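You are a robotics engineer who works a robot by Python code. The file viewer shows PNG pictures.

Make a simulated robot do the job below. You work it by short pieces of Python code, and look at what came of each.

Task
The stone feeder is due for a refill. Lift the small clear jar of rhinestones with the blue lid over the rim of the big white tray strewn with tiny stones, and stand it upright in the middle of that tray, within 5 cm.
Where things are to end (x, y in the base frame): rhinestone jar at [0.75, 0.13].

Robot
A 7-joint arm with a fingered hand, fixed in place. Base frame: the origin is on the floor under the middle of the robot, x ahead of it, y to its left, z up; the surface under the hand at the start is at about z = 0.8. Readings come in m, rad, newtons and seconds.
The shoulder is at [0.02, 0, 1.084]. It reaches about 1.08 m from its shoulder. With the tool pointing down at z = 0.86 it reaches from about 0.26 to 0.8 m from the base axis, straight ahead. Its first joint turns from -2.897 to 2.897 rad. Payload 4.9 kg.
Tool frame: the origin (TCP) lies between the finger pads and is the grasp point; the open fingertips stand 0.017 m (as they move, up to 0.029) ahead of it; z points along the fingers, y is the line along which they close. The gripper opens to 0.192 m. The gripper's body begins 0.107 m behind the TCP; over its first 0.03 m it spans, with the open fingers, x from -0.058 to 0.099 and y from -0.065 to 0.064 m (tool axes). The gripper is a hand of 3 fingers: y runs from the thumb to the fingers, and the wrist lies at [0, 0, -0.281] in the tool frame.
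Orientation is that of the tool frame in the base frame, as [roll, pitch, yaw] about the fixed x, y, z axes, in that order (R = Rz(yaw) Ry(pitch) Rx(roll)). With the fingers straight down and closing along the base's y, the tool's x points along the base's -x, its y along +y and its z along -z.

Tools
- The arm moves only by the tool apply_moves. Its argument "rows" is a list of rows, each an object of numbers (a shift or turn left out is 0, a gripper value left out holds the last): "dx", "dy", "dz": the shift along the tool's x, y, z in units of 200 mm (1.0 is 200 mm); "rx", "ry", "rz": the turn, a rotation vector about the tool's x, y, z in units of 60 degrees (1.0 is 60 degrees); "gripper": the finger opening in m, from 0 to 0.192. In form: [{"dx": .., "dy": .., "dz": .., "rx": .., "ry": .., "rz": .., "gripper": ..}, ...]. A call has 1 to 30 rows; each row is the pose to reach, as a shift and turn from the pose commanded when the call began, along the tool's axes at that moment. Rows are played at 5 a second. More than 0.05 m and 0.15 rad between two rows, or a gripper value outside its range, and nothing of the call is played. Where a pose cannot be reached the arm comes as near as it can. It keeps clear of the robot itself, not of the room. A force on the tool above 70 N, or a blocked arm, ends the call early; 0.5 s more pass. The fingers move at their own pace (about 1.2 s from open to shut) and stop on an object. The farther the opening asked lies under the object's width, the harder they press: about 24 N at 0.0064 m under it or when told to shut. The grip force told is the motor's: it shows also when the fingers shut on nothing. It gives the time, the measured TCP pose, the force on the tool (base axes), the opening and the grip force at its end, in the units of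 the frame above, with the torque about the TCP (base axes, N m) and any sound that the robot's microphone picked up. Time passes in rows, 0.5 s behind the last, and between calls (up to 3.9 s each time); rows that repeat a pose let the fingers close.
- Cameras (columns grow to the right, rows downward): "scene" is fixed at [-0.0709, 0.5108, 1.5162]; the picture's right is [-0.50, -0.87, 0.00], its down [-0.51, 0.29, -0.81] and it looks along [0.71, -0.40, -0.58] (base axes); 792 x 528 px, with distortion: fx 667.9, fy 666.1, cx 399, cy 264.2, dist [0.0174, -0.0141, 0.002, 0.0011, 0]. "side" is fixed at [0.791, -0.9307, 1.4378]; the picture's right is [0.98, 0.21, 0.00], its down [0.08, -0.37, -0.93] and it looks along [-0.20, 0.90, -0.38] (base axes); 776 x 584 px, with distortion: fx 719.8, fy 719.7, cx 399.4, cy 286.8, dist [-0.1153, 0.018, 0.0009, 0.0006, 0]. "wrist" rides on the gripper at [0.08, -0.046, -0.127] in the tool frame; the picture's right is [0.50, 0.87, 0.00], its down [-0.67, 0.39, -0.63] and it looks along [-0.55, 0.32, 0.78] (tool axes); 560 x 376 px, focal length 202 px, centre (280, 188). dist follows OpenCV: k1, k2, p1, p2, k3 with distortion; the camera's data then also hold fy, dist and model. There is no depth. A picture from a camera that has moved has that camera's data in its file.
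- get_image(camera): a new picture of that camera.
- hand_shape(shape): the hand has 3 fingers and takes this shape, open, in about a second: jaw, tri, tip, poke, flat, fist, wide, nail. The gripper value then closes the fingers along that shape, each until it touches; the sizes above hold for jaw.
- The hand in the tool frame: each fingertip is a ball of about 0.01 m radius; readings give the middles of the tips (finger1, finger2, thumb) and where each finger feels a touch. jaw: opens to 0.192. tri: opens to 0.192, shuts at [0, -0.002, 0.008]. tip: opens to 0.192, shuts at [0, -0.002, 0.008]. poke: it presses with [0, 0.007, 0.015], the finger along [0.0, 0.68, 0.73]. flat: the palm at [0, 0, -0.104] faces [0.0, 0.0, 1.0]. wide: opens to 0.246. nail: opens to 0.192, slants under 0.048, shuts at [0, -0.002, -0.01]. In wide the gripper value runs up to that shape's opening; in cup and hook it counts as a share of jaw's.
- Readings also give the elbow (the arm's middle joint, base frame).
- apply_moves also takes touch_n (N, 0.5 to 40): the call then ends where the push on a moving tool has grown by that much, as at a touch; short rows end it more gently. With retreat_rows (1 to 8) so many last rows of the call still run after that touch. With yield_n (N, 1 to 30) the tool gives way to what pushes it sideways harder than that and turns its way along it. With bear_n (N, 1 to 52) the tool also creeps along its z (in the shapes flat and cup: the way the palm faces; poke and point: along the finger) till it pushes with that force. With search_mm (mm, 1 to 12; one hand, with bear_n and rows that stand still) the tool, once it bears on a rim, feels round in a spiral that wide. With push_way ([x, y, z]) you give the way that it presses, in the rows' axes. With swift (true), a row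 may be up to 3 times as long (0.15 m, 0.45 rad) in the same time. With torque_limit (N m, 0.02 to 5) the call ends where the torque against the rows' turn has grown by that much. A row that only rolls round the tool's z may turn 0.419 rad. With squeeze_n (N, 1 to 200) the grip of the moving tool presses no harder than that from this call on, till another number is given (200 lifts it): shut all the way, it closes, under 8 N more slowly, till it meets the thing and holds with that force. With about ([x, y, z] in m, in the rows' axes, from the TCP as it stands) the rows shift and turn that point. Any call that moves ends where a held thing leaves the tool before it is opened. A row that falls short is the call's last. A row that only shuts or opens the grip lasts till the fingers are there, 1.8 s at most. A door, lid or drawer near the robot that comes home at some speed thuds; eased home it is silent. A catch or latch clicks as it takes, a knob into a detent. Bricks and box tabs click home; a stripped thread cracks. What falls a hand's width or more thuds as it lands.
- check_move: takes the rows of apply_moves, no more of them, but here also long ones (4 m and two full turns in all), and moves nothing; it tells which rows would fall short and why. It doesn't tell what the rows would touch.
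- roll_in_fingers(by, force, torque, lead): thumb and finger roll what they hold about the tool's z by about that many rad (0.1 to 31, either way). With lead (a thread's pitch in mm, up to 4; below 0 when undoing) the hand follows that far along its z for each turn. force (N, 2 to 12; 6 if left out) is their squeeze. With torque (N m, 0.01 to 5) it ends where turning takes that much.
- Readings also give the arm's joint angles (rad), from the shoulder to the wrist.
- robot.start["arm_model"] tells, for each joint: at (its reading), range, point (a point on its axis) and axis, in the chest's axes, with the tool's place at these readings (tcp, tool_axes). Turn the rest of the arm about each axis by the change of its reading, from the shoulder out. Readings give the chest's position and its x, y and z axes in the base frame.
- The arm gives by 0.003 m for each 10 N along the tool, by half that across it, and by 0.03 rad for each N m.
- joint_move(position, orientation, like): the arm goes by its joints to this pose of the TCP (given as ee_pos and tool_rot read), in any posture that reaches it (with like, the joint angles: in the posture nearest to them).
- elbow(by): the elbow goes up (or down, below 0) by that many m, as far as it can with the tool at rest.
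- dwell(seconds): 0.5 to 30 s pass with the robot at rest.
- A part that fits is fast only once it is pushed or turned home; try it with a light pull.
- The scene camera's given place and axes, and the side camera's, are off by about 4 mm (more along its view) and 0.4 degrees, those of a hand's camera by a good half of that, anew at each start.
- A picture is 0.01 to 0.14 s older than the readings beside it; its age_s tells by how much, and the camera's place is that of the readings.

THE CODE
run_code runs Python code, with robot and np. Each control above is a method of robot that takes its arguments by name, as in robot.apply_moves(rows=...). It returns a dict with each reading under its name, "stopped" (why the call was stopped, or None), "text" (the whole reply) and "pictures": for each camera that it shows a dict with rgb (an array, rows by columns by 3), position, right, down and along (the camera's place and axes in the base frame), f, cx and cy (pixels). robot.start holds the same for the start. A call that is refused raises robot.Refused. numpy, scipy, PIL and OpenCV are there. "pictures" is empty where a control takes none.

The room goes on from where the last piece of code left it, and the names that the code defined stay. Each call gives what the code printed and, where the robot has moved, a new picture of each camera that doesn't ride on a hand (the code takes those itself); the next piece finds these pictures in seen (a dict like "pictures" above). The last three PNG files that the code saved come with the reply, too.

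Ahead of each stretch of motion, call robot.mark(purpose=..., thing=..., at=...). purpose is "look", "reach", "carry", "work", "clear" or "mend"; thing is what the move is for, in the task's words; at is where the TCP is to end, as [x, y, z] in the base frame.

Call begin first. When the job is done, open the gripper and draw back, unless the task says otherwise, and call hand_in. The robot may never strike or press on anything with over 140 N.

Request:
begin()

```text
The code runs in /workdir/runs/start0.
clock: 0.0
ee_pos: [0.497, 0.311, 1.1192]
tool_rot: [-3.141, -0.001, -3.141]
contact_force: [-0.1, -0.2, 0.2]
wrist_torque: [0.0, 0.03, -0.01]
grip_width: 0.1918
finger_force: 0.0
shape: jaw
fingertips: [[0.0909, 0.0531, 0.0082], [-0.0907, 0.0534, 0.0085], [0.0007, -0.1063, 0.0084]]
joint angles: [-0.698, 0.236, 0.119, 1.344, 0.0, 1.442, -0.873]
elbow: [0.1304, 0.0919, 1.4114]
chest position: [0.0009, -0.0002, 1.0846]
chest axes: [[1.0, 0.0, -0.0001], [0.0, 1.0, -0.0001], [0.0001, 0.0001, 1.0]]
at 0 s; pictures: scene, side
```

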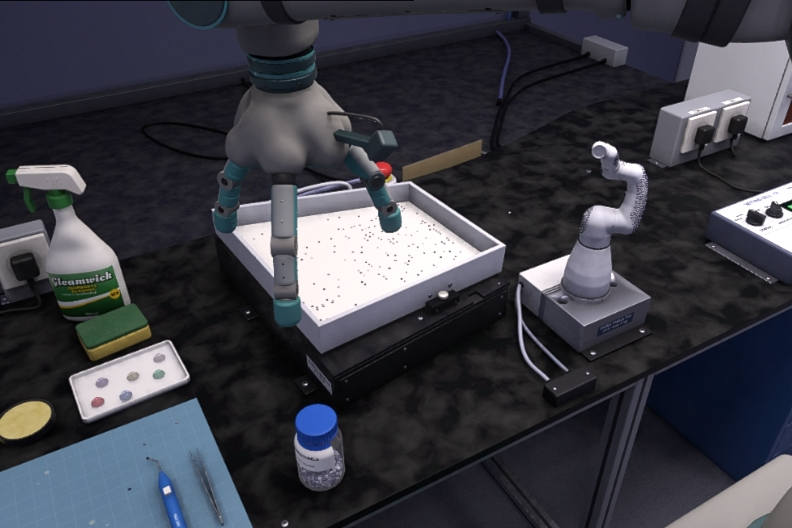

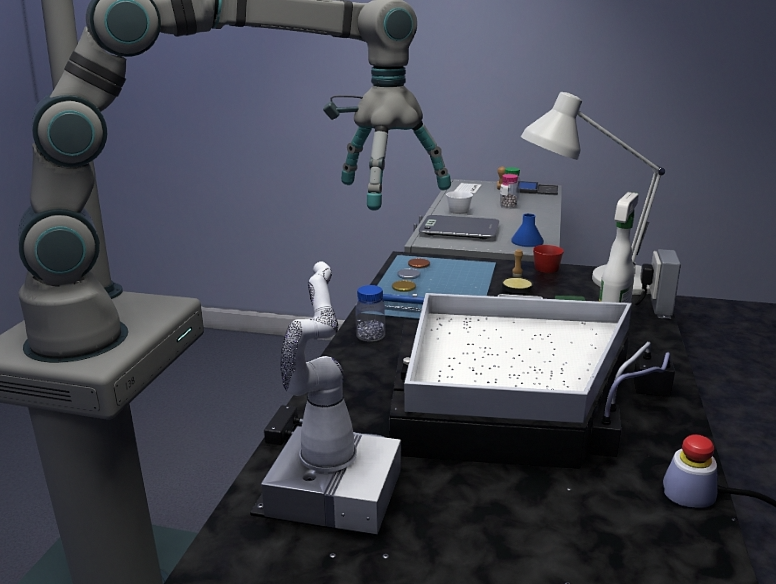

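```python
import cv2
from PIL import Image
print(robot.start.keys())
for k,v in robot.start['pictures'].items():
    print(k,{a:b for a,b in v.items() if a!='rgb'})
print(robot.start['arm_model'])
P=robot.start['pictures']
def crop(img,box,s,name):
    im=Image.fromarray(img).crop(box); im=im.resize((im.width*s,im.height*s),Image.BICUBIC); im.save(name)
crop(P['scene']['rgb'],(270,390,370,500),8,'a.png')
crop(P['side']['rgb'],(330,270,420,355),9,'b.png')
w=robot.get_image(camera='wrist')
print(w.keys())
Image.fromarray(w['pictures']['wrist']['rgb']).resize((1120,752)).save('c.png')
print({a:b for a,b in w['pictures']['wrist'].items() if a!='rgb'})
```

```text
dict_keys(['stopped', 'text', 'clock', 'ee_pos', 'tool_rot', 'contact_force', 'wrist_torque', 'grip_width', 'finger_force', 'shape', 'fingertips', 'joint angles', 'elbow', 'chest position', 'chest axes', 'pictures', 'arm_model'])
scene {'position': array([-0.0709,  0.5108,  1.5162]), 'right': array([-0.4951, -0.8688,  0.    ]), 'down': array([-0.5064,  0.2886, -0.8125]), 'along': array([ 0.7059, -0.4023, -0.5829]), 'f': 667.9, 'cx': 399.0, 'cy': 264.2, 'fy': 666.1, 'dist': array([ 0.0174, -0.0141,  0.002 ,  0.0011,  0.    ]), 'model': 'radial', 'age_s': 0.079}
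wrist {'position': array([0.4167, 0.2649, 1.2467]), 'right': array([-4.999e-01,  8.661e-01,  5.000e-04]), 'down': array([0.672 , 0.3876, 0.631 ]), 'along': array([ 0.5463,  0.3159, -0.7757]), 'f': 201.9, 'cx': 280.0, 'cy': 188.0, 'age_s': 0.016}
side {'position': array([ 0.791 , -0.9307,  1.4378]), 'right': array([0.9773, 0.2119, 0.    ]), 'down': array([ 0.0804, -0.3708, -0.9252]), 'along': array([-0.1961,  0.9042, -0.3794]), 'f': 719.8, 'cx': 399.4, 'cy': 286.8, 'fy': 719.7, 'dist': array([-0.1153,  0.018 ,  0.0009,  0.0006,  0.    ]), 'model': 'radial', 'age_s': 0.047}
{'at': [-0.69761, 0.23597, 0.11921, 1.34478, -0.00017, 1.44182, -0.87301], 'range': [[-2.86234, 2.86234], [-1.46608, 2.05949], [-0.45379, 1.65806], [0.03491, 2.56563], [-2.86234, 2.86234], [-2.00713, 2.00713], [-3.00197, 3.00197]], 'point': [[0.02, -0.0001, -0.1732], [0.0199, -0.0001, 0.0002], [0.0523, 0.0271, 0.1761], [0.129, 0.0913, 0.3319], [0.2353, 0.1805, 0.3539], [0.4969, 0.3107, 0.3171], [0.4969, 0.3107, 0.2471]], 'axis': [[0.0001, 0.0001, -1.0], [-0.6424, 0.7664, 0.0], [-0.6424, 0.7664, 0.0], [-0.6424, 0.7664, 0.0], [0.76, 0.6371, -0.1286], [-0.6424, 0.7663, -0.0001], [0.0001, 0.0, -1.0]], 'slides': [False, False, False, False, False, False, False], 'tcp': [0.4969, 0.3107, 0.0359], 'tool_axes': [[-1.0, 0.0, -0.0001], [0.0, 1.0, 0.0], [0.0001, 0.0, -1.0]]}
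dict_keys(['stopped', 'text', 'taken', 'pictures'])
{'position': array([0.4167, 0.2649, 1.2467]), 'right': array([-4.999e-01,  8.661e-01,  5.000e-04]), 'down': array([0.672 , 0.3876, 0.631 ]), 'along': array([ 0.5463,  0.3159, -0.7757]), 'f': 201.9, 'cx': 280.0, 'cy': 188.0, 'age_s': 0.016}
at 0 s; pictures: a.png, b.png, c.png
```

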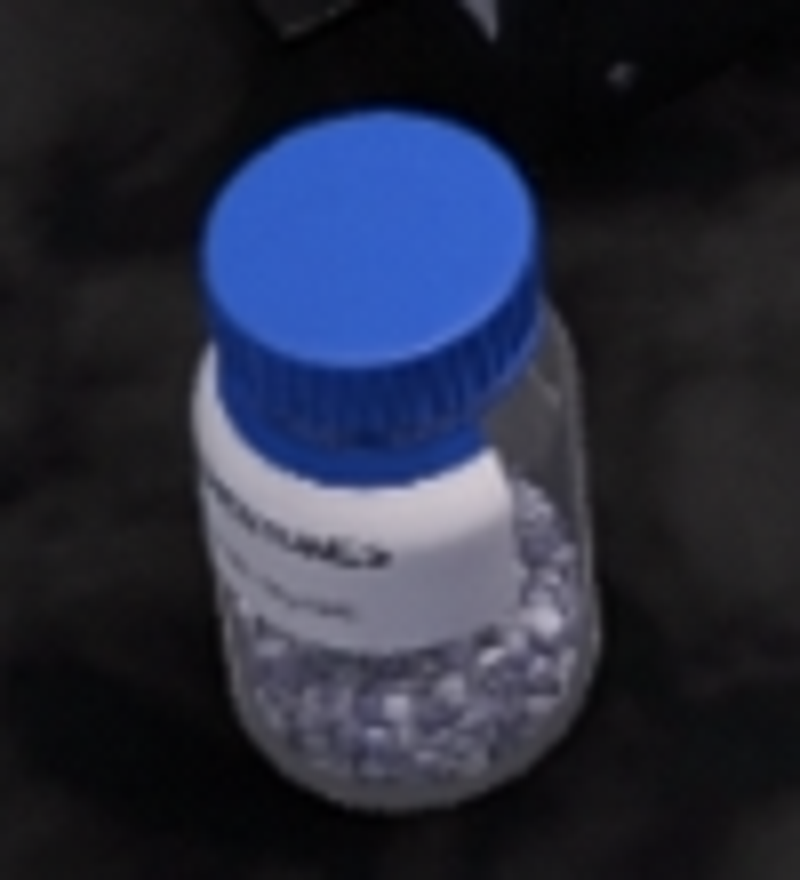

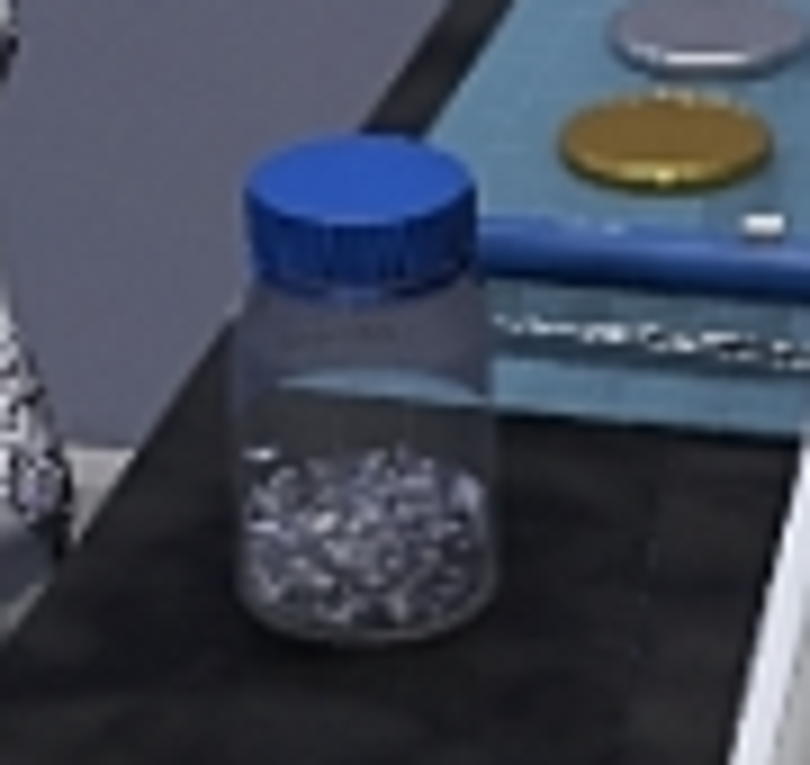

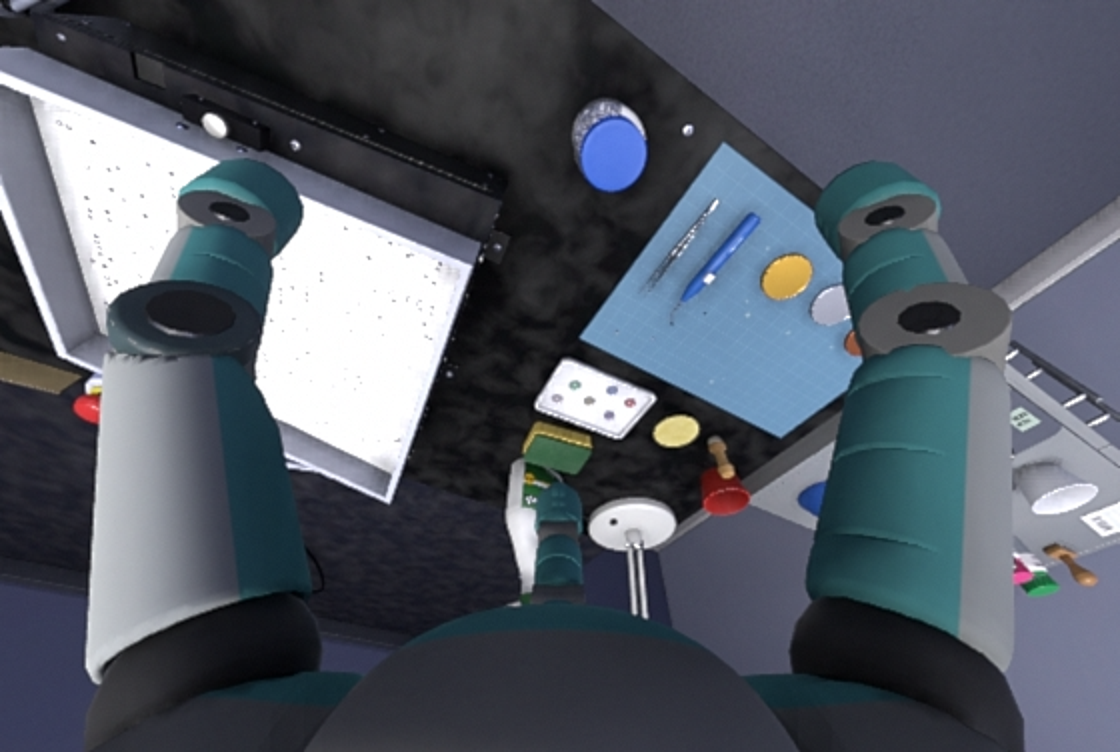

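```python
W0=w['pictures']['wrist']
def ray(c,u,v):
    K=np.array([[c['f'],0,c['cx']],[0,c.get('fy',c['f']),c['cy']],[0,0,1.]])
    d=np.array(c.get('dist',np.zeros(5)),float)
    p=cv2.undistortPoints(np.array([[[u,v]]],float),K,d)[0,0]
    r=p[0]*c['right']+p[1]*c['down']+c['along']
    return np.array(c['position']),r/np.linalg.norm(r)
def proj(c,X):
    X=np.atleast_2d(X)-c['position']
    Q=np.stack([X@c['right'],X@c['down'],X@c['along']],1)
    K=np.array([[c['f'],0,c['cx']],[0,c.get('fy',c['f']),c['cy']],[0,0,1.]])
    d=np.array(c.get('dist',np.zeros(5)),float)
    return cv2.projectPoints(Q,np.zeros(3),np.zeros(3),K,d)[0][:,0]
def tri(obs):
    A=np.zeros((3,3));b=np.zeros(3)
    rs=[ray(*o) for o in obs]
    for o,r in rs:
        M=np.eye(3)-np.outer(r,r);A+=M;b+=M@o
    X=np.linalg.solve(A,b)
    return X.round(4),[round(float(np.linalg.norm(np.cross(X-o,r))),4) for o,r in rs]
def onz(c,u,v,z):
    o,r=ray(c,u,v);return (o+r*(z-o[2])/r[2]).round(4)
sc,sd=P['scene'],P['side']
lid=[(sc,270+370/8-.5,390+238/8-.5),(sd,330+361/9-.5,270+180/9-.5),(W0,613/2-.5,154/2-.5)]
print('lid',tri(lid),tri(lid[:2]),tri([lid[0],lid[2]]),tri(lid[1:]))
print('base',tri([(sc,270+415/8-.5,390+670/8-.5),(sd,330+368/9-.5,270+590/9-.5)]))
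crop(sc['rgb'],(190,150,540,420),4,'a.png')
crop(sd['rgb'],(370,270,700,490),4,'b.png')
crop(W0['rgb'],(0,0,360,280),4,'c.png')
```

```text
lid (array([0.4535, 0.3305, 0.8964]), [0.0029, 0.0042, 0.0024]) (array([0.4553, 0.3291, 0.8961]), [0.0032, 0.0032]) (array([0.4503, 0.3299, 0.8985]), [0.0013, 0.0013]) (array([0.4541, 0.3325, 0.896 ]), [0.003, 0.003])
base (array([0.4542, 0.3303, 0.7958]), [0.004, 0.004])
at 0 s; pictures: a.png, b.png, c.png
```

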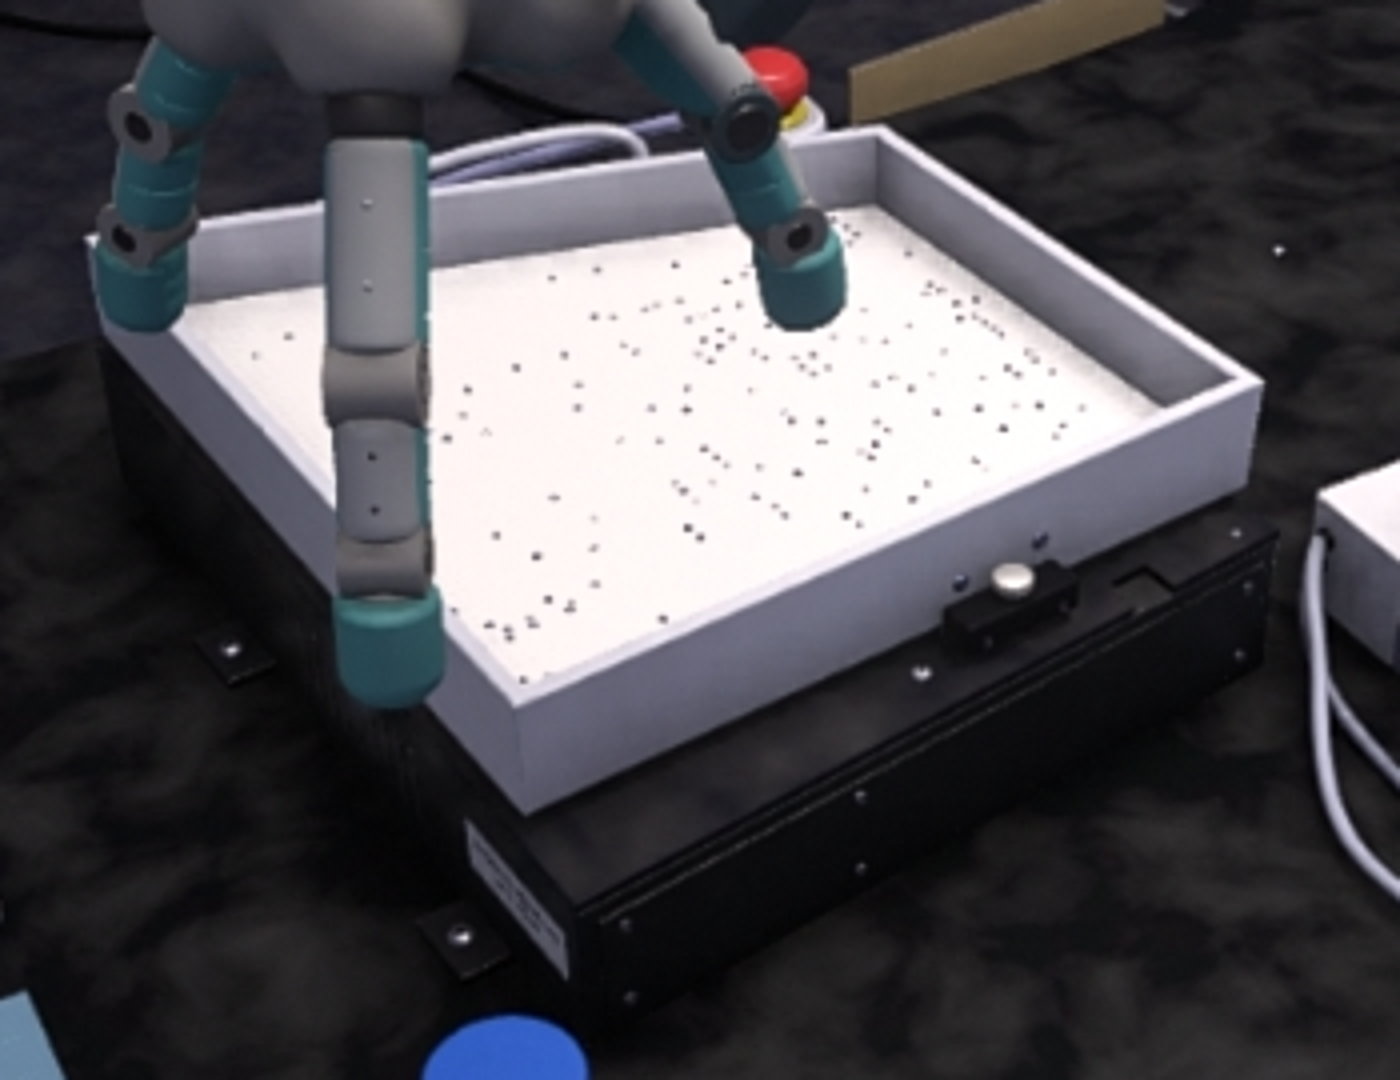

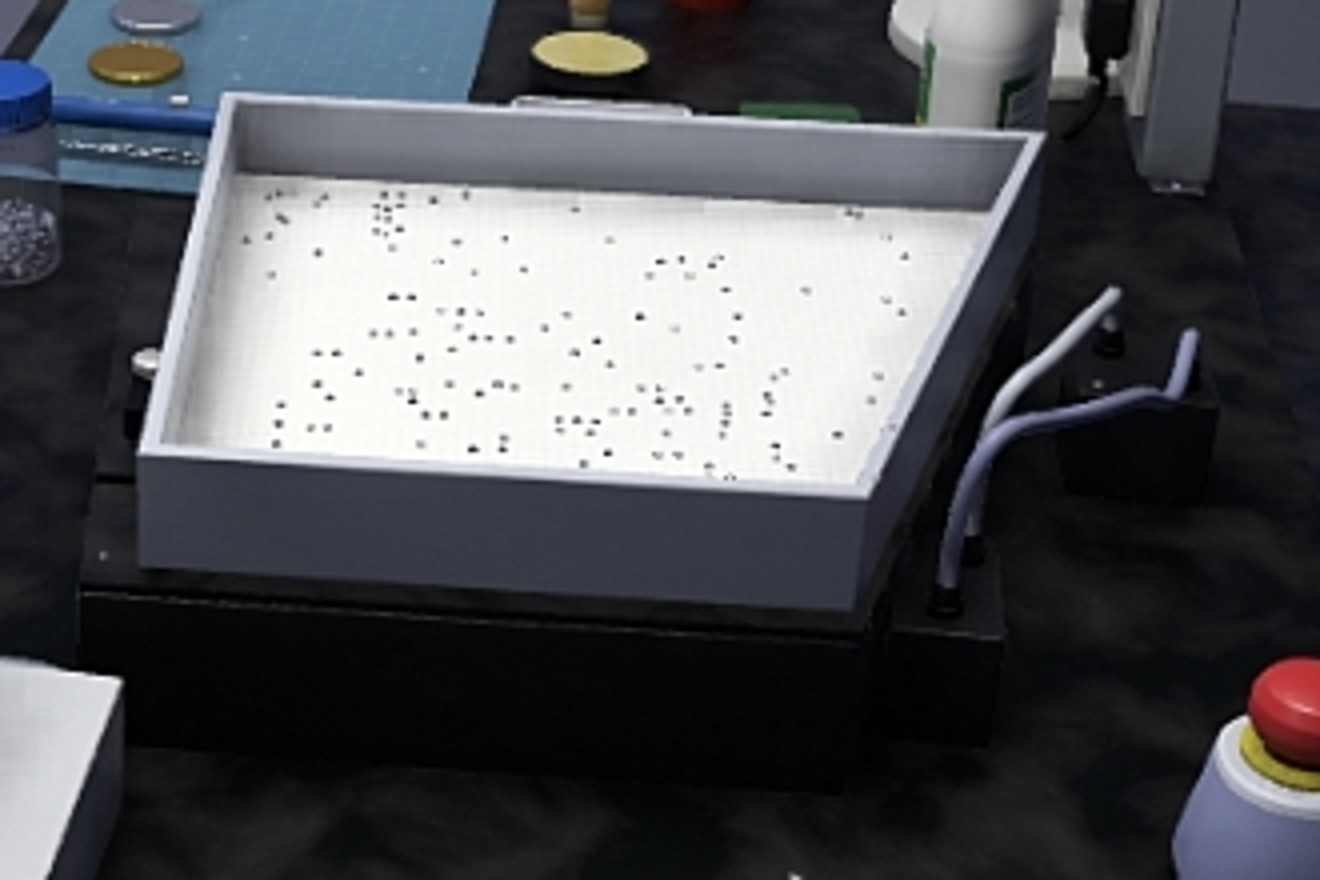

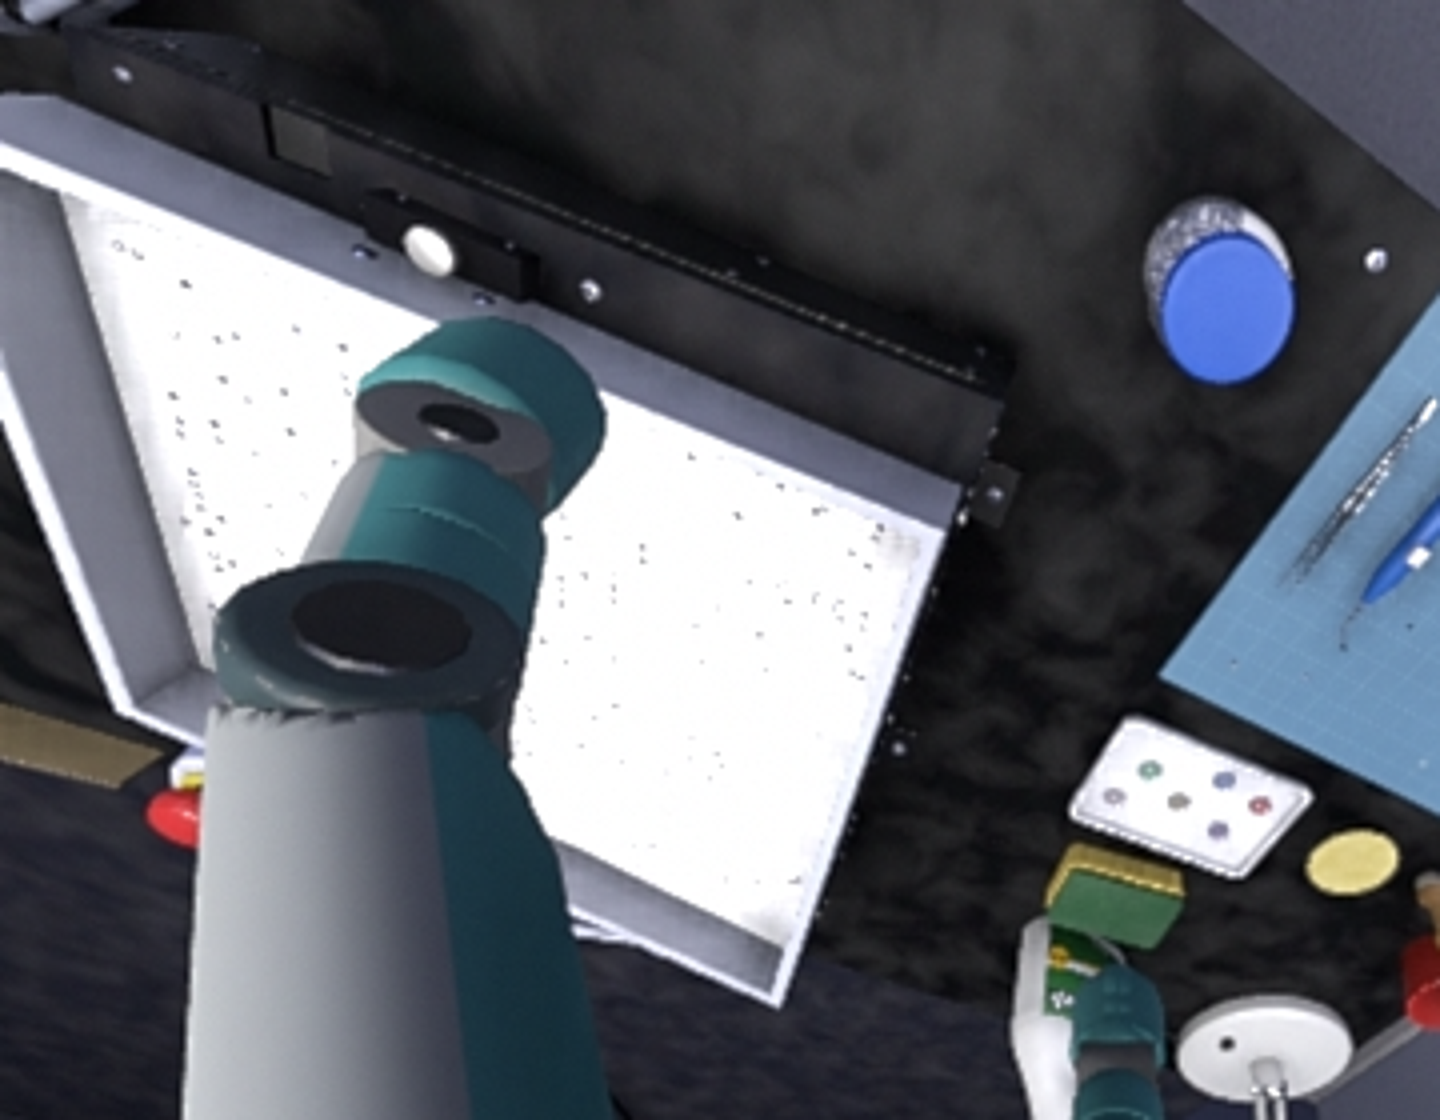

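```python
S=lambda u,v:(sc,190+u/4-.5,150+v/4-.5)
D=lambda u,v:(sd,370+u/4-.5,270+v/4-.5)
Wc=lambda u,v:(W0,u/4-.5,v/4-.5)
cs={'nearleft':[S(517,708),D(222,93),Wc(948,530)],
'nearright':[S(1263,381),D(138,455)],
'farright':[S(881,125),D(868,498),Wc(115,712)],
'farleft':[S(85,236),D(1047,132),Wc(783,1008)],
'nl_bot':[S(528,814),Wc(962,487)],
'nr_bot':[S(1246,486),D(139,567)],
'fr_floor':[S(878,205),Wc(195,668)],
'screw':[S(1012,577),D(148,360),Wc(430,250)]}
for k,v in cs.items(): print(k,tri(v))
for z in (0.86,0.865,0.87,0.875,0.88):
    print(z,onz(*S(878,205),z),onz(*D(237,173),z))
# jar size
for c,dpx in ((sc,335/8),(sd,232/9),(sd,262/9)):
    X=np.array([0.4535,0.33,0.88]); dep=(X-c['position'])@c['along']; print(dpx*dep/c['f'])
# fingertips check
from scipy.spatial.transform import Rotation as Ro
R0=Ro.from_euler('xyz',robot.start['tool_rot']).as_matrix()
tips=np.array(robot.start['ee_pos'])+np.array(robot.start['fingertips'])@R0.T
print(tips)
for n,c in (('a',sc),('b',sd)):
    im=cv2.resize(c['rgb'],None,fx=3,fy=3,interpolation=cv2.INTER_CUBIC)
    for p in proj(c,tips): cv2.circle(im,tuple(((p+.5)*3).astype(int).tolist()),3,(255,0,0),-1)
    for z,r in ((0.897,0.0245),(0.88,0.0245),(0.8,0.027),(0.86,0.028)):
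        t=np.linspace(0,6.28,40)
        for p in proj(c,np.stack([0.4535+r*np.cos(t),0.3305+r*np.sin(t),z+0*t],1)): cv2.circle(im,tuple(((p+.5)*3).astype(int).tolist()),1,(255,255,0),-1)
    Image.fromarray(im).crop((500,400,1400,1584) if n=='a' else (900,350,1500,1150)).save(n+'.png')
```

```text
nearleft (array([0.576 , 0.2702, 0.9249]), [0.0034, 0.0028, 0.0022])
nearright (array([ 0.6081, -0.0669,  0.9277]), [0.0025, 0.0025])
farright (array([ 0.8619, -0.043 ,  0.9283]), [0.0012, 0.0005, 0.0008])
farleft (array([0.9494, 0.304 , 0.9266]), [0.0025, 0.0004, 0.0026])
nl_bot (array([0.5739, 0.2692, 0.8776]), [0.0022, 0.0022])
nr_bot (array([ 0.6072, -0.0627,  0.8786]), [0.003, 0.003])
fr_floor (array([ 0.8881, -0.0582,  0.8673]), [0.0004, 0.0004])
screw (array([0.5846, 0.0637, 0.895 ]), [0.0017, 0.0025, 0.0009])
0.86 [ 0.8985 -0.064   0.86  ] [0.5763 0.3284 0.86  ]
0.865 [ 0.8911 -0.0597  0.865 ] [0.5782 0.3175 0.865 ]
0.87 [ 0.8837 -0.0553  0.87  ] [0.5801 0.3066 0.87  ]
0.875 [ 0.8764 -0.0509  0.875 ] [0.5819 0.2957 0.875 ]
0.88 [ 0.869  -0.0465  0.88  ] [0.5838 0.2848 0.88  ]
0.05101933509881718
0.0507726248525825
0.05733805048007163
[[0.40606036 0.36404124 1.11105944]
 [0.58765976 0.36444869 1.11057766]
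 [0.49635467 0.20469464 1.1108637 ]]
at 0 s; pictures: a.png, b.png
```

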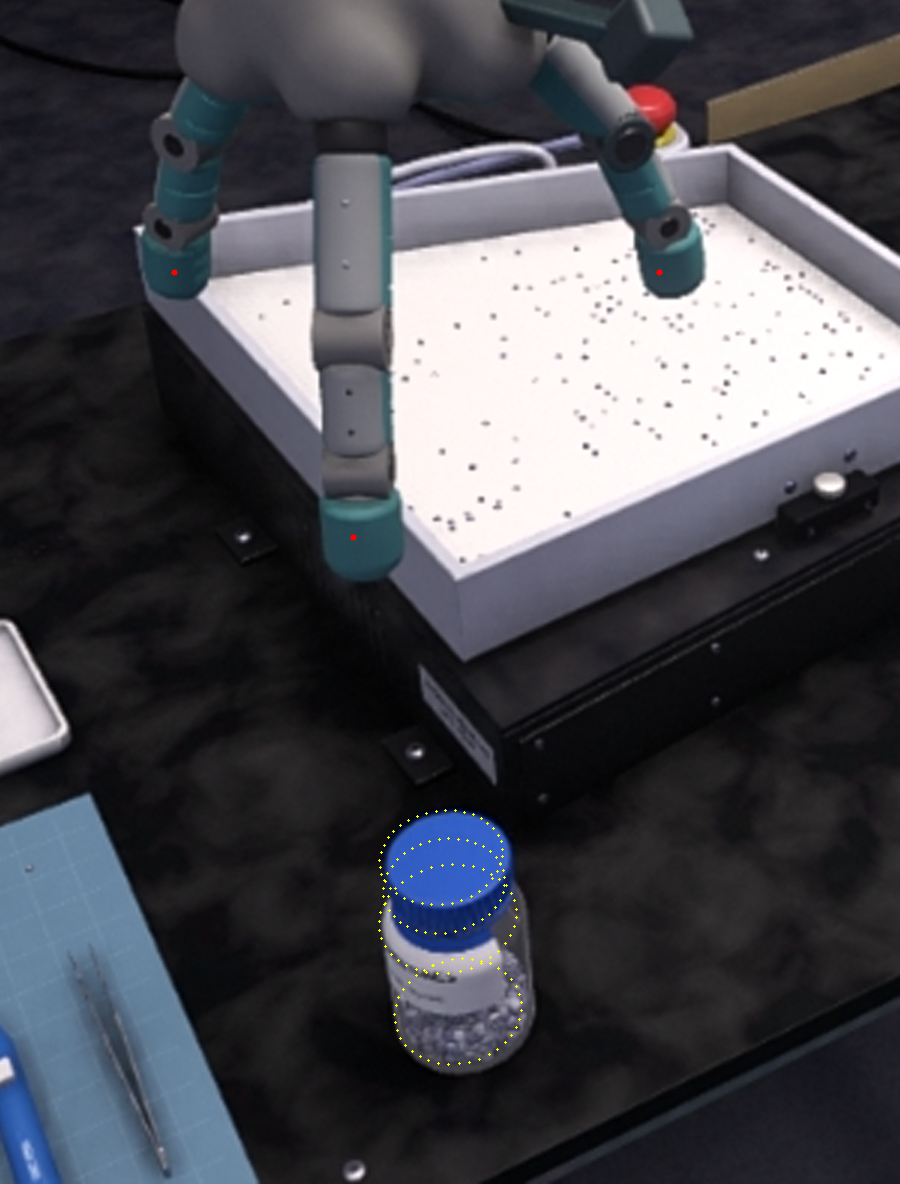

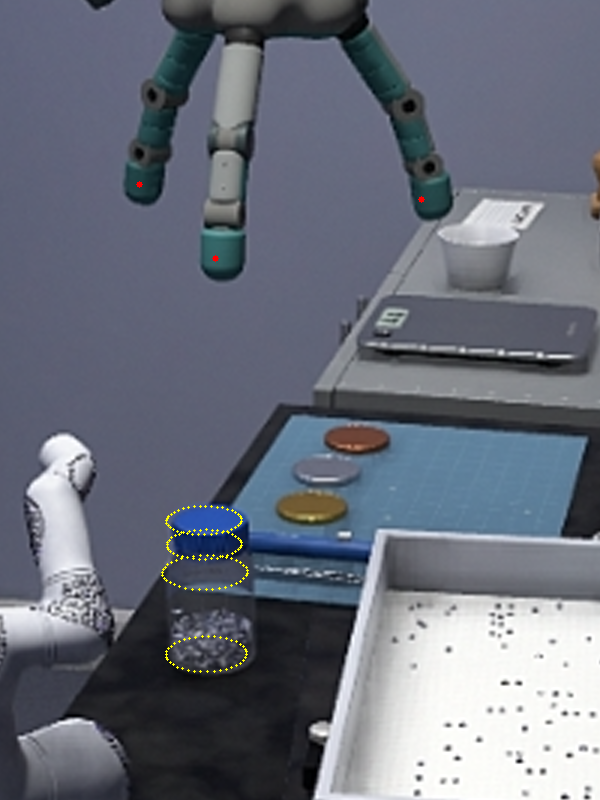

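```python
cmd=np.array(robot.start['ee_pos'],float)
Rc=R0.copy()
def rows_to(pts,grips=None):
    out=[]
    for i,p in enumerate(pts):
        d=Rc.T@(np.array(p)-cmd)/0.2
        r={'dx':float(d[0]),'dy':float(d[1]),'dz':float(d[2])}
        if grips is not None: r['gripper']=float(grips[i])
        out.append(r)
    return out
J=np.array([0.453,0.3303]);T=np.array([0.75,0.13])
pts=[[*J,0.95],[*J,0.848],[*J,1.0],[0.6,0.23,1.02],[*T,1.0],[*T,0.93],[*T,1.03],[*T,1.05],[0.68,0.13,1.1]]
print(robot.check_move(rows=rows_to(pts))['text'])
```

```text
every row is in reach
fingertips at the last pose, as now bent (base frame): [[0.589, 0.183, 1.092], [0.771, 0.183, 1.092], [0.68, 0.024, 1.092]]
at 0 s; pictures: scene, side
```

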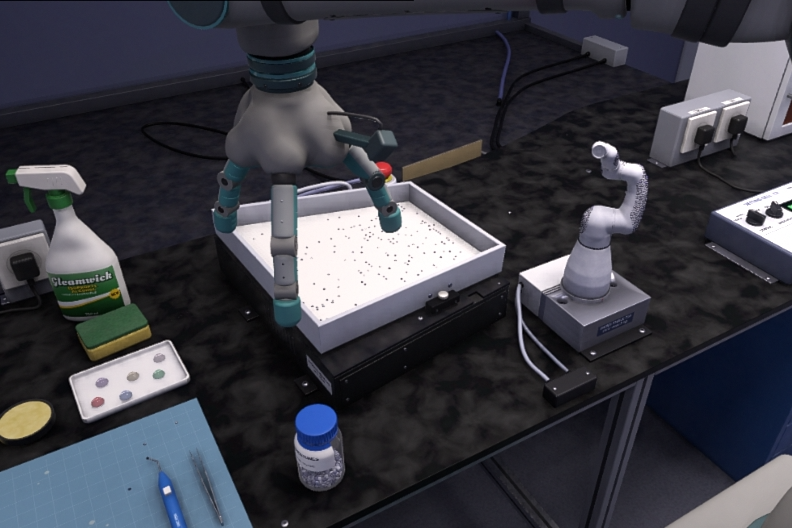

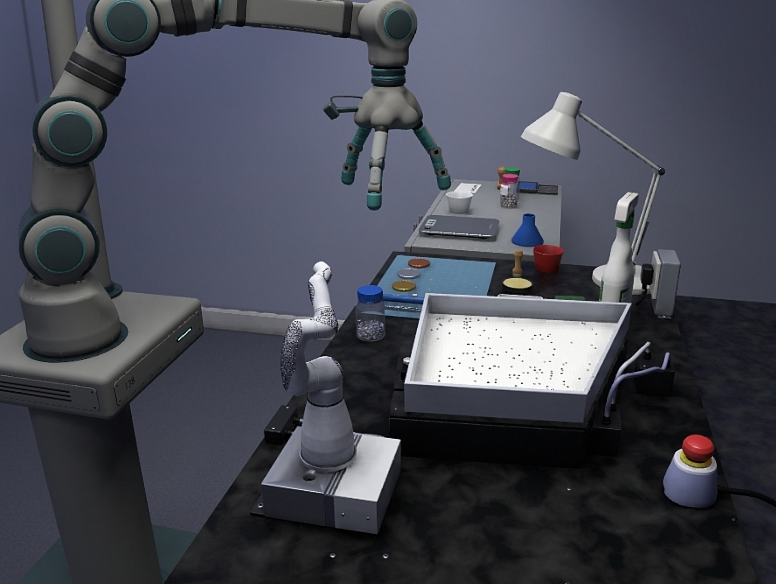

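```python
sm=lambda t:(lambda t:t*t*(3-2*t))(np.clip(t,0,1))
def go(pts,grips=None,**kw):
    global cmd
    r=robot.apply_moves(rows=rows_to(pts,grips),**kw)
    cmd=np.array(pts[-1],float) if r['stopped'] is None else np.array(r['ee_pos'],float)
    print(r['text']);return r
G=np.array([*J,0.851])
robot.mark(purpose='reach',thing='rhinestone jar',at=G.tolist())
N=14;pts=[];gr=[]
for i in range(1,N+1):
    t=i/N
    xy=cmd[:2]+(J-cmd[:2])*sm(t/0.6)
    pts.append([*xy,cmd[2]+(G[2]-cmd[2])*sm(t)])
    gr.append(0.192+(0.10-0.192)*min(1,t/0.5))
r=go(pts,gr)
W1=robot.get_image(camera='wrist')['pictures']['wrist']
im=cv2.resize(W1['rgb'],None,fx=2,fy=2,interpolation=cv2.INTER_CUBIC)
t=np.linspace(0,6.28,40)
for z,rr in ((0.897,0.0255),(0.8,0.0285)):
    for p in proj(W1,np.stack([J[0]+rr*np.cos(t),J[1]+rr*np.sin(t),z+0*t],1)): cv2.circle(im,tuple(((p+.5)*2).astype(int).tolist()),1,(255,255,0),-1)
Image.fromarray(im).save('c.png')
```

```text
clock: 3.2
ee_pos: [0.4534, 0.3298, 0.8512]
tool_rot: [-3.141, -0.001, -3.141]
contact_force: [0.4, 0.2, 0.2]
wrist_torque: [-0.04, 0.02, 0.0]
grip_width: 0.1009
finger_force: 0.1
shape: jaw
fingertips: [[0.0519, 0.0305, 0.0076], [-0.0526, 0.0303, 0.007], [0.0, -0.0607, 0.0075]]
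joint angles: [-0.777, 0.286, 0.382, 1.607, 0.0, 0.866, -0.794]
elbow: [0.1586, 0.1354, 1.3768]
joints allow a turn about the tool's z of: [3.665, -2.094]
chest position: [0.0009, -0.0002, 1.0846]
chest axes: [[1.0, 0.0, -0.0001], [0.0, 1.0, -0.0001], [0.0001, 0.0001, 1.0]]
at 3 s; pictures: scene, side, c.png
```

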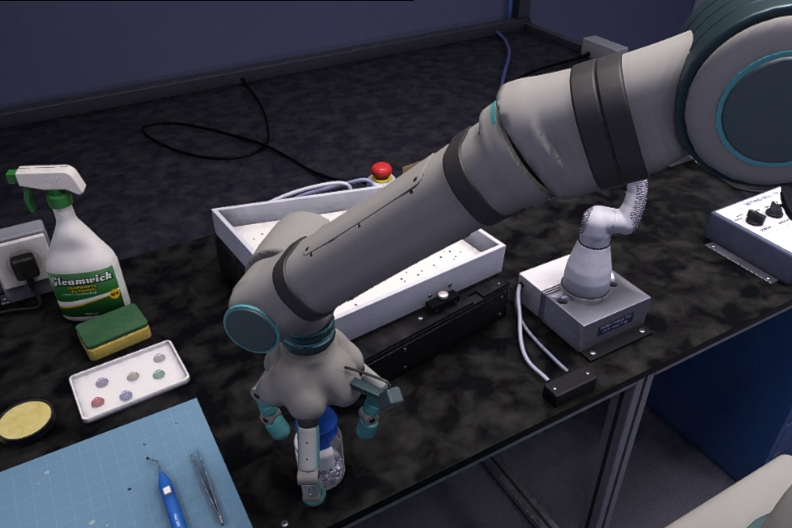

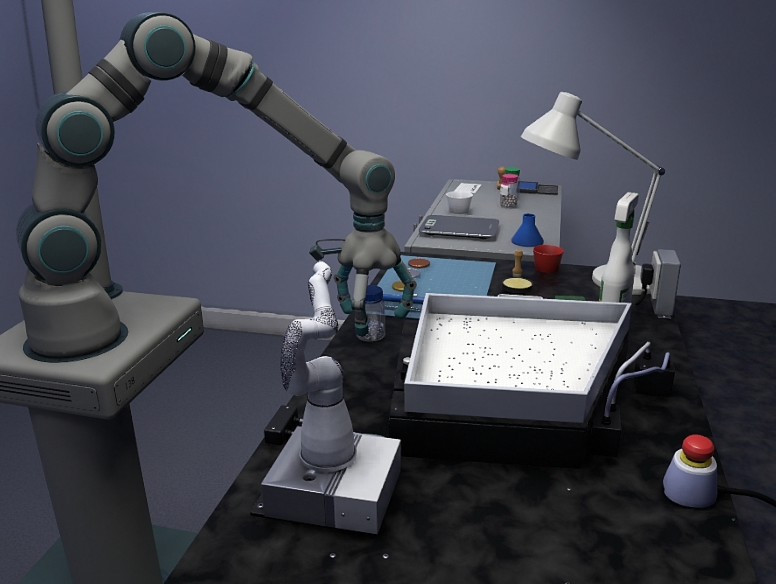

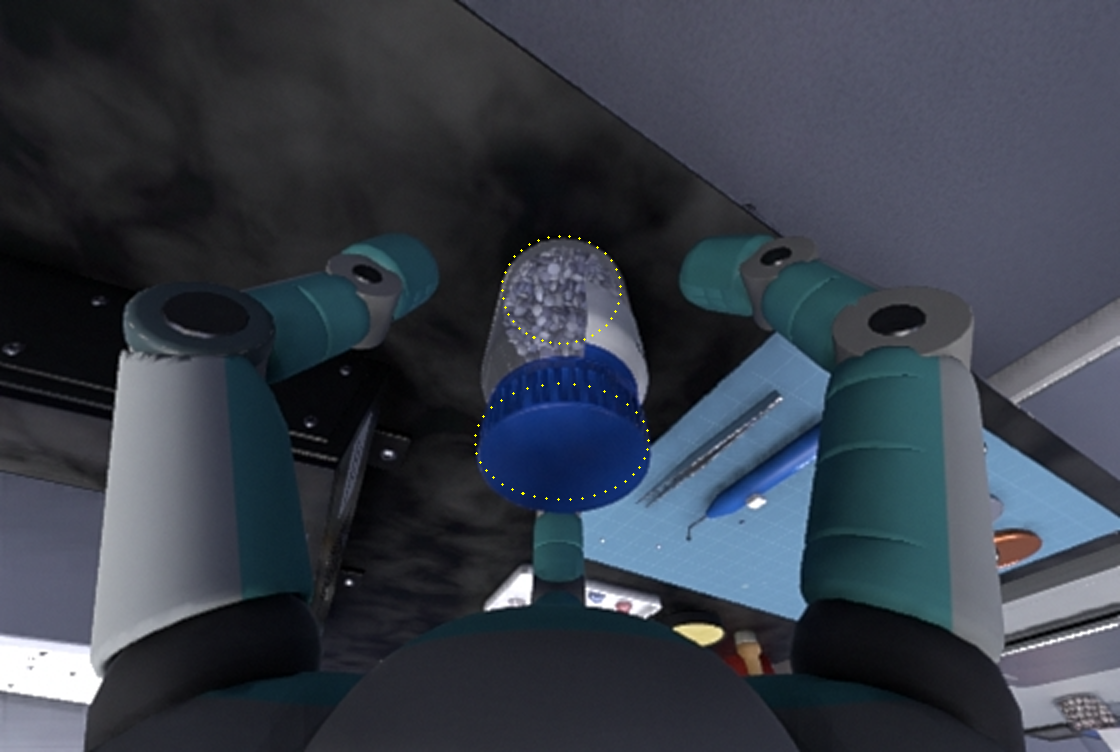

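```python
from scipy.optimize import least_squares
e1=[(563,402),(520,409),(610,411),(480,448),(649,455),(490,480),(640,480),(520,503),(605,503),(563,512)]
e0=[(1228,233),(1163,312),(1295,303),(1222,384),(1180,260),(1277,252),(1180,363),(1272,360)]
def res(x):
    o=[]
    for u,v in e1:
        p=onz2(W1,u/2-.5,v/2-.5,x[2]);o.append(np.hypot(*(p[:2]-x[:2]))-x[3])
    for u,v in e0:
        p=onz2(W0,u/4-.5,v/4-.5,x[2]);o.append((np.hypot(*(p[:2]-x[:2]))-x[3])*0.6)
    return np.array(o)*1000
def onz2(c,u,v,z):
    o,r=ray(c,u,v);return o+r*(z-o[2])/r[2]
f=least_squares(res,[.453,.33,.897,.025]);print(f.x,f.fun.round(1))
for z in (0.795,0.8,0.805): print(onz2(W1,565/2-.5,239/2-.5,z))
print(W1['position'])
```

```text
[0.45208646 0.33094354 0.90243474 0.02419435] [-0.5  0.  -0.8  0.2 -0.5 -0.5 -0.6  0.  -0.9  0.4  0.9 -0.3  1.2  0.8
  0.5  1.2 -0.   0.9]
[0.43027197 0.31897288 0.795     ]
[0.42870076 0.31800838 0.8       ]
[0.42712956 0.31704388 0.805     ]
[0.3733 0.284  0.9763]
at 3 s; pictures: none, as the robot has not moved
```

```python
r=go([cmd]*4,[0.075,0.055,0.04,0.04],squeeze_n=16)
W2=robot.get_image(camera='wrist')['pictures']['wrist']
Image.fromarray(W2['rgb']).resize((1120,752),Image.BICUBIC).save('c.png')
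```

```text
clock: 5.8
ee_pos: [0.4533, 0.3297, 0.851]
tool_rot: [-3.141, -0.001, -3.141]
contact_force: [-0.2, -0.4, 0.1]
mean force: [0.07, 0.17, 0.21]
wrist_torque: [-0.01, 0.0, -0.01]
grip_width: 0.0556
finger_force: 16.3
shape: jaw
fingertips: [[0.0309, 0.0177, 0.0066], [-0.0303, 0.0166, 0.0074], [-0.0008, -0.0343, 0.0062]]
touch: [[0.0243, 0.0145, 0.007], [-0.0243, 0.0137, 0.0069], [0.0011, -0.0273, 0.0057]]
joint angles: [-0.777, 0.286, 0.382, 1.609, 0.0, 0.866, -0.794]
elbow: [0.1583, 0.1377, 1.3753]
joints allow a turn about the tool's z of: [3.665, -2.094]
chest position: [0.0009, -0.0002, 1.0846]
chest axes: [[1.0, 0.0, -0.0001], [0.0, 1.0, -0.0001], [0.0001, 0.0001, 1.0]]
at 6 s; pictures: scene, side, c.png
```

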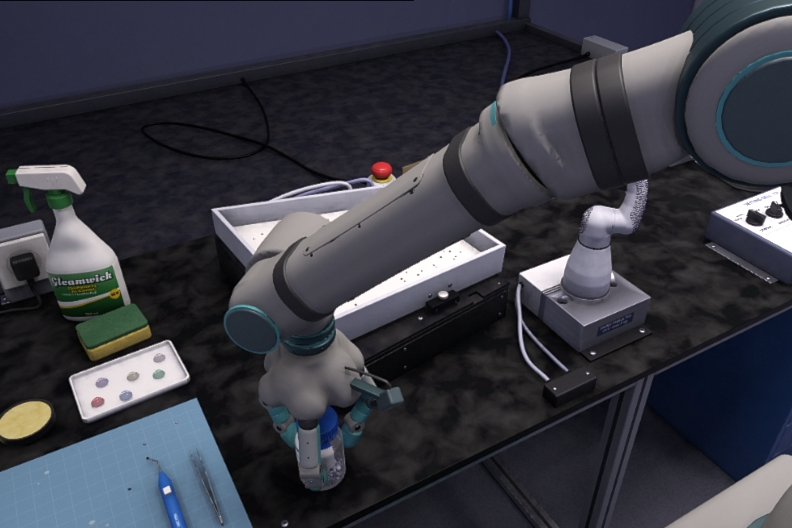

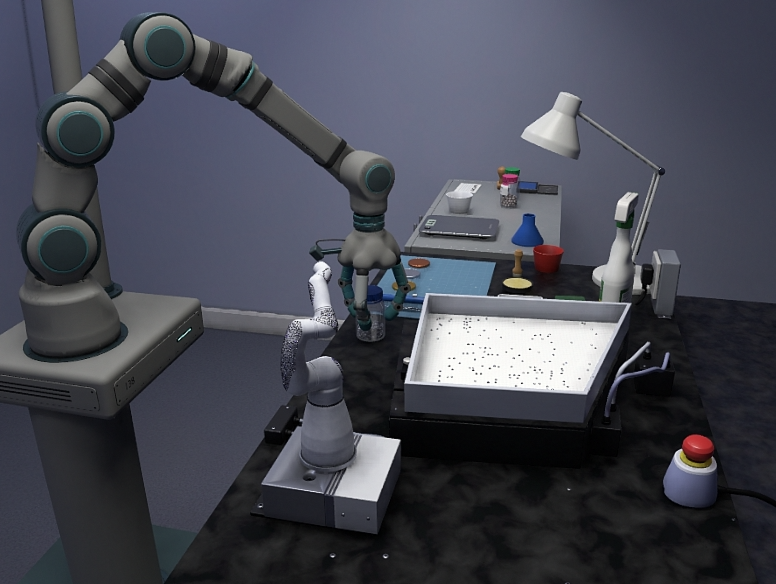

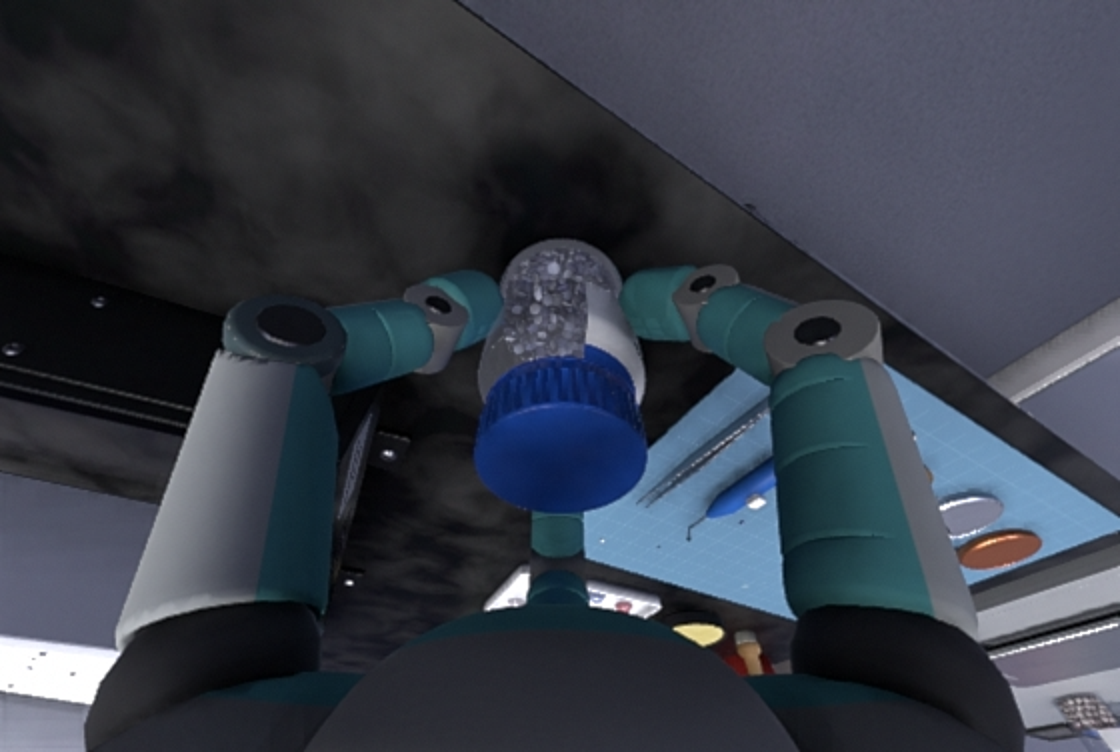

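```python
from scipy.ndimage import gaussian_filter1d
def path(way,N,sig=0.025):
    way=np.array(way,float);seg=np.linalg.norm(np.diff(way,axis=0),axis=1);s=np.r_[0,np.cumsum(seg)]
    u=np.linspace(0,s[-1],600);Q=np.stack([np.interp(u,s,way[:,k]) for k in range(3)],1)
    pad=250
    E=np.vstack([2*Q[0]-Q[pad:0:-1],Q,2*Q[-1]-Q[-2:-pad-2:-1]])
    Q=gaussian_filter1d(E,sig/(u[1]-u[0]),axis=0)[pad:-pad]
    s=np.r_[0,np.cumsum(np.linalg.norm(np.diff(Q,axis=0),axis=1))]
    tt=sm(np.arange(1,N+1)/N)*s[-1]
    return np.stack([np.interp(tt,s,Q[:,k]) for k in range(3)],1)
pts=path([cmd,[*J,1.025],[*T,1.025],[*T,0.955]],24,0.028)
print(np.c_[pts,np.linalg.norm(pts[:,:2]-J,axis=1)].round(3), np.linalg.norm(np.diff(pts,axis=0),axis=1).max())
ck=robot.check_move(rows=rows_to(pts))['text'];print(ck)
assert 'every row is in reach' in ck
robot.mark(purpose='carry',thing='rhinestone jar',at=[0.75,0.13,0.939])
r=go(pts)
W3=robot.get_image(camera='wrist')['pictures']['wrist']
Image.fromarray(W3['rgb']).resize((1120,752),Image.BICUBIC).save('c.png')
```

```text
[[0.453 0.33  0.854 0.   ]
 [0.453 0.33  0.862 0.   ]
 [0.453 0.33  0.875 0.   ]
 [0.453 0.33  0.893 0.   ]
 [0.453 0.33  0.915 0.   ]
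 [0.453 0.33  0.94  0.   ]
 [0.453 0.33  0.968 0.   ]
 [0.455 0.329 0.998 0.003]
 [0.472 0.317 1.021 0.023]
 [0.5   0.298 1.025 0.057]
 [0.529 0.279 1.025 0.092]
 [0.558 0.259 1.025 0.127]
 [0.588 0.239 1.025 0.162]
 [0.617 0.22  1.025 0.197]
 [0.645 0.201 1.025 0.231]
 [0.672 0.183 1.025 0.264]
 [0.697 0.166 1.025 0.294]
 [0.72  0.15  1.024 0.322]
 [0.739 0.137 1.015 0.345]
 [0.748 0.132 0.997 0.355]
 [0.749 0.13  0.979 0.358]
 [0.75  0.13  0.966 0.358]
 [0.75  0.13  0.958 0.358]
 [0.75  0.13  0.955 0.358]] 0.03536069806936806
every row is in reach
fingertips at the last pose, as now bent (base frame): [[0.719, 0.148, 0.949], [0.781, 0.147, 0.949], [0.75, 0.096, 0.95]]
clock: 10.9
ee_pos: [0.7493, 0.1309, 0.9555]
tool_rot: [-3.141, -0.001, -3.141]
contact_force: [-0.3, -0.8, 0.0]
wrist_torque: [-0.02, -0.01, -0.01]
grip_width: 0.0554
finger_force: 16.5
shape: jaw
fingertips: [[0.0309, 0.0177, 0.0066], [-0.0298, 0.0178, 0.0064], [-0.0008, -0.0343, 0.0062]]
touch: [[0.0244, 0.0149, 0.0068], [-0.0256, 0.0139, 0.0074], [0.0005, -0.0282, 0.0062]]
joint angles: [-0.269, 0.915, 0.068, 0.738, 0.0, 1.419, -1.302]
elbow: [0.3218, 0.083, 1.261]
joints allow a turn about the tool's z of: [4.189, -1.571]
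chest position: [0.0009, -0.0002, 1.0846]
chest axes: [[1.0, 0.0, -0.0001], [0.0, 1.0, -0.0001], [0.0001, 0.0001, 1.0]]
at 11 s; pictures: scene, side, c.png
```

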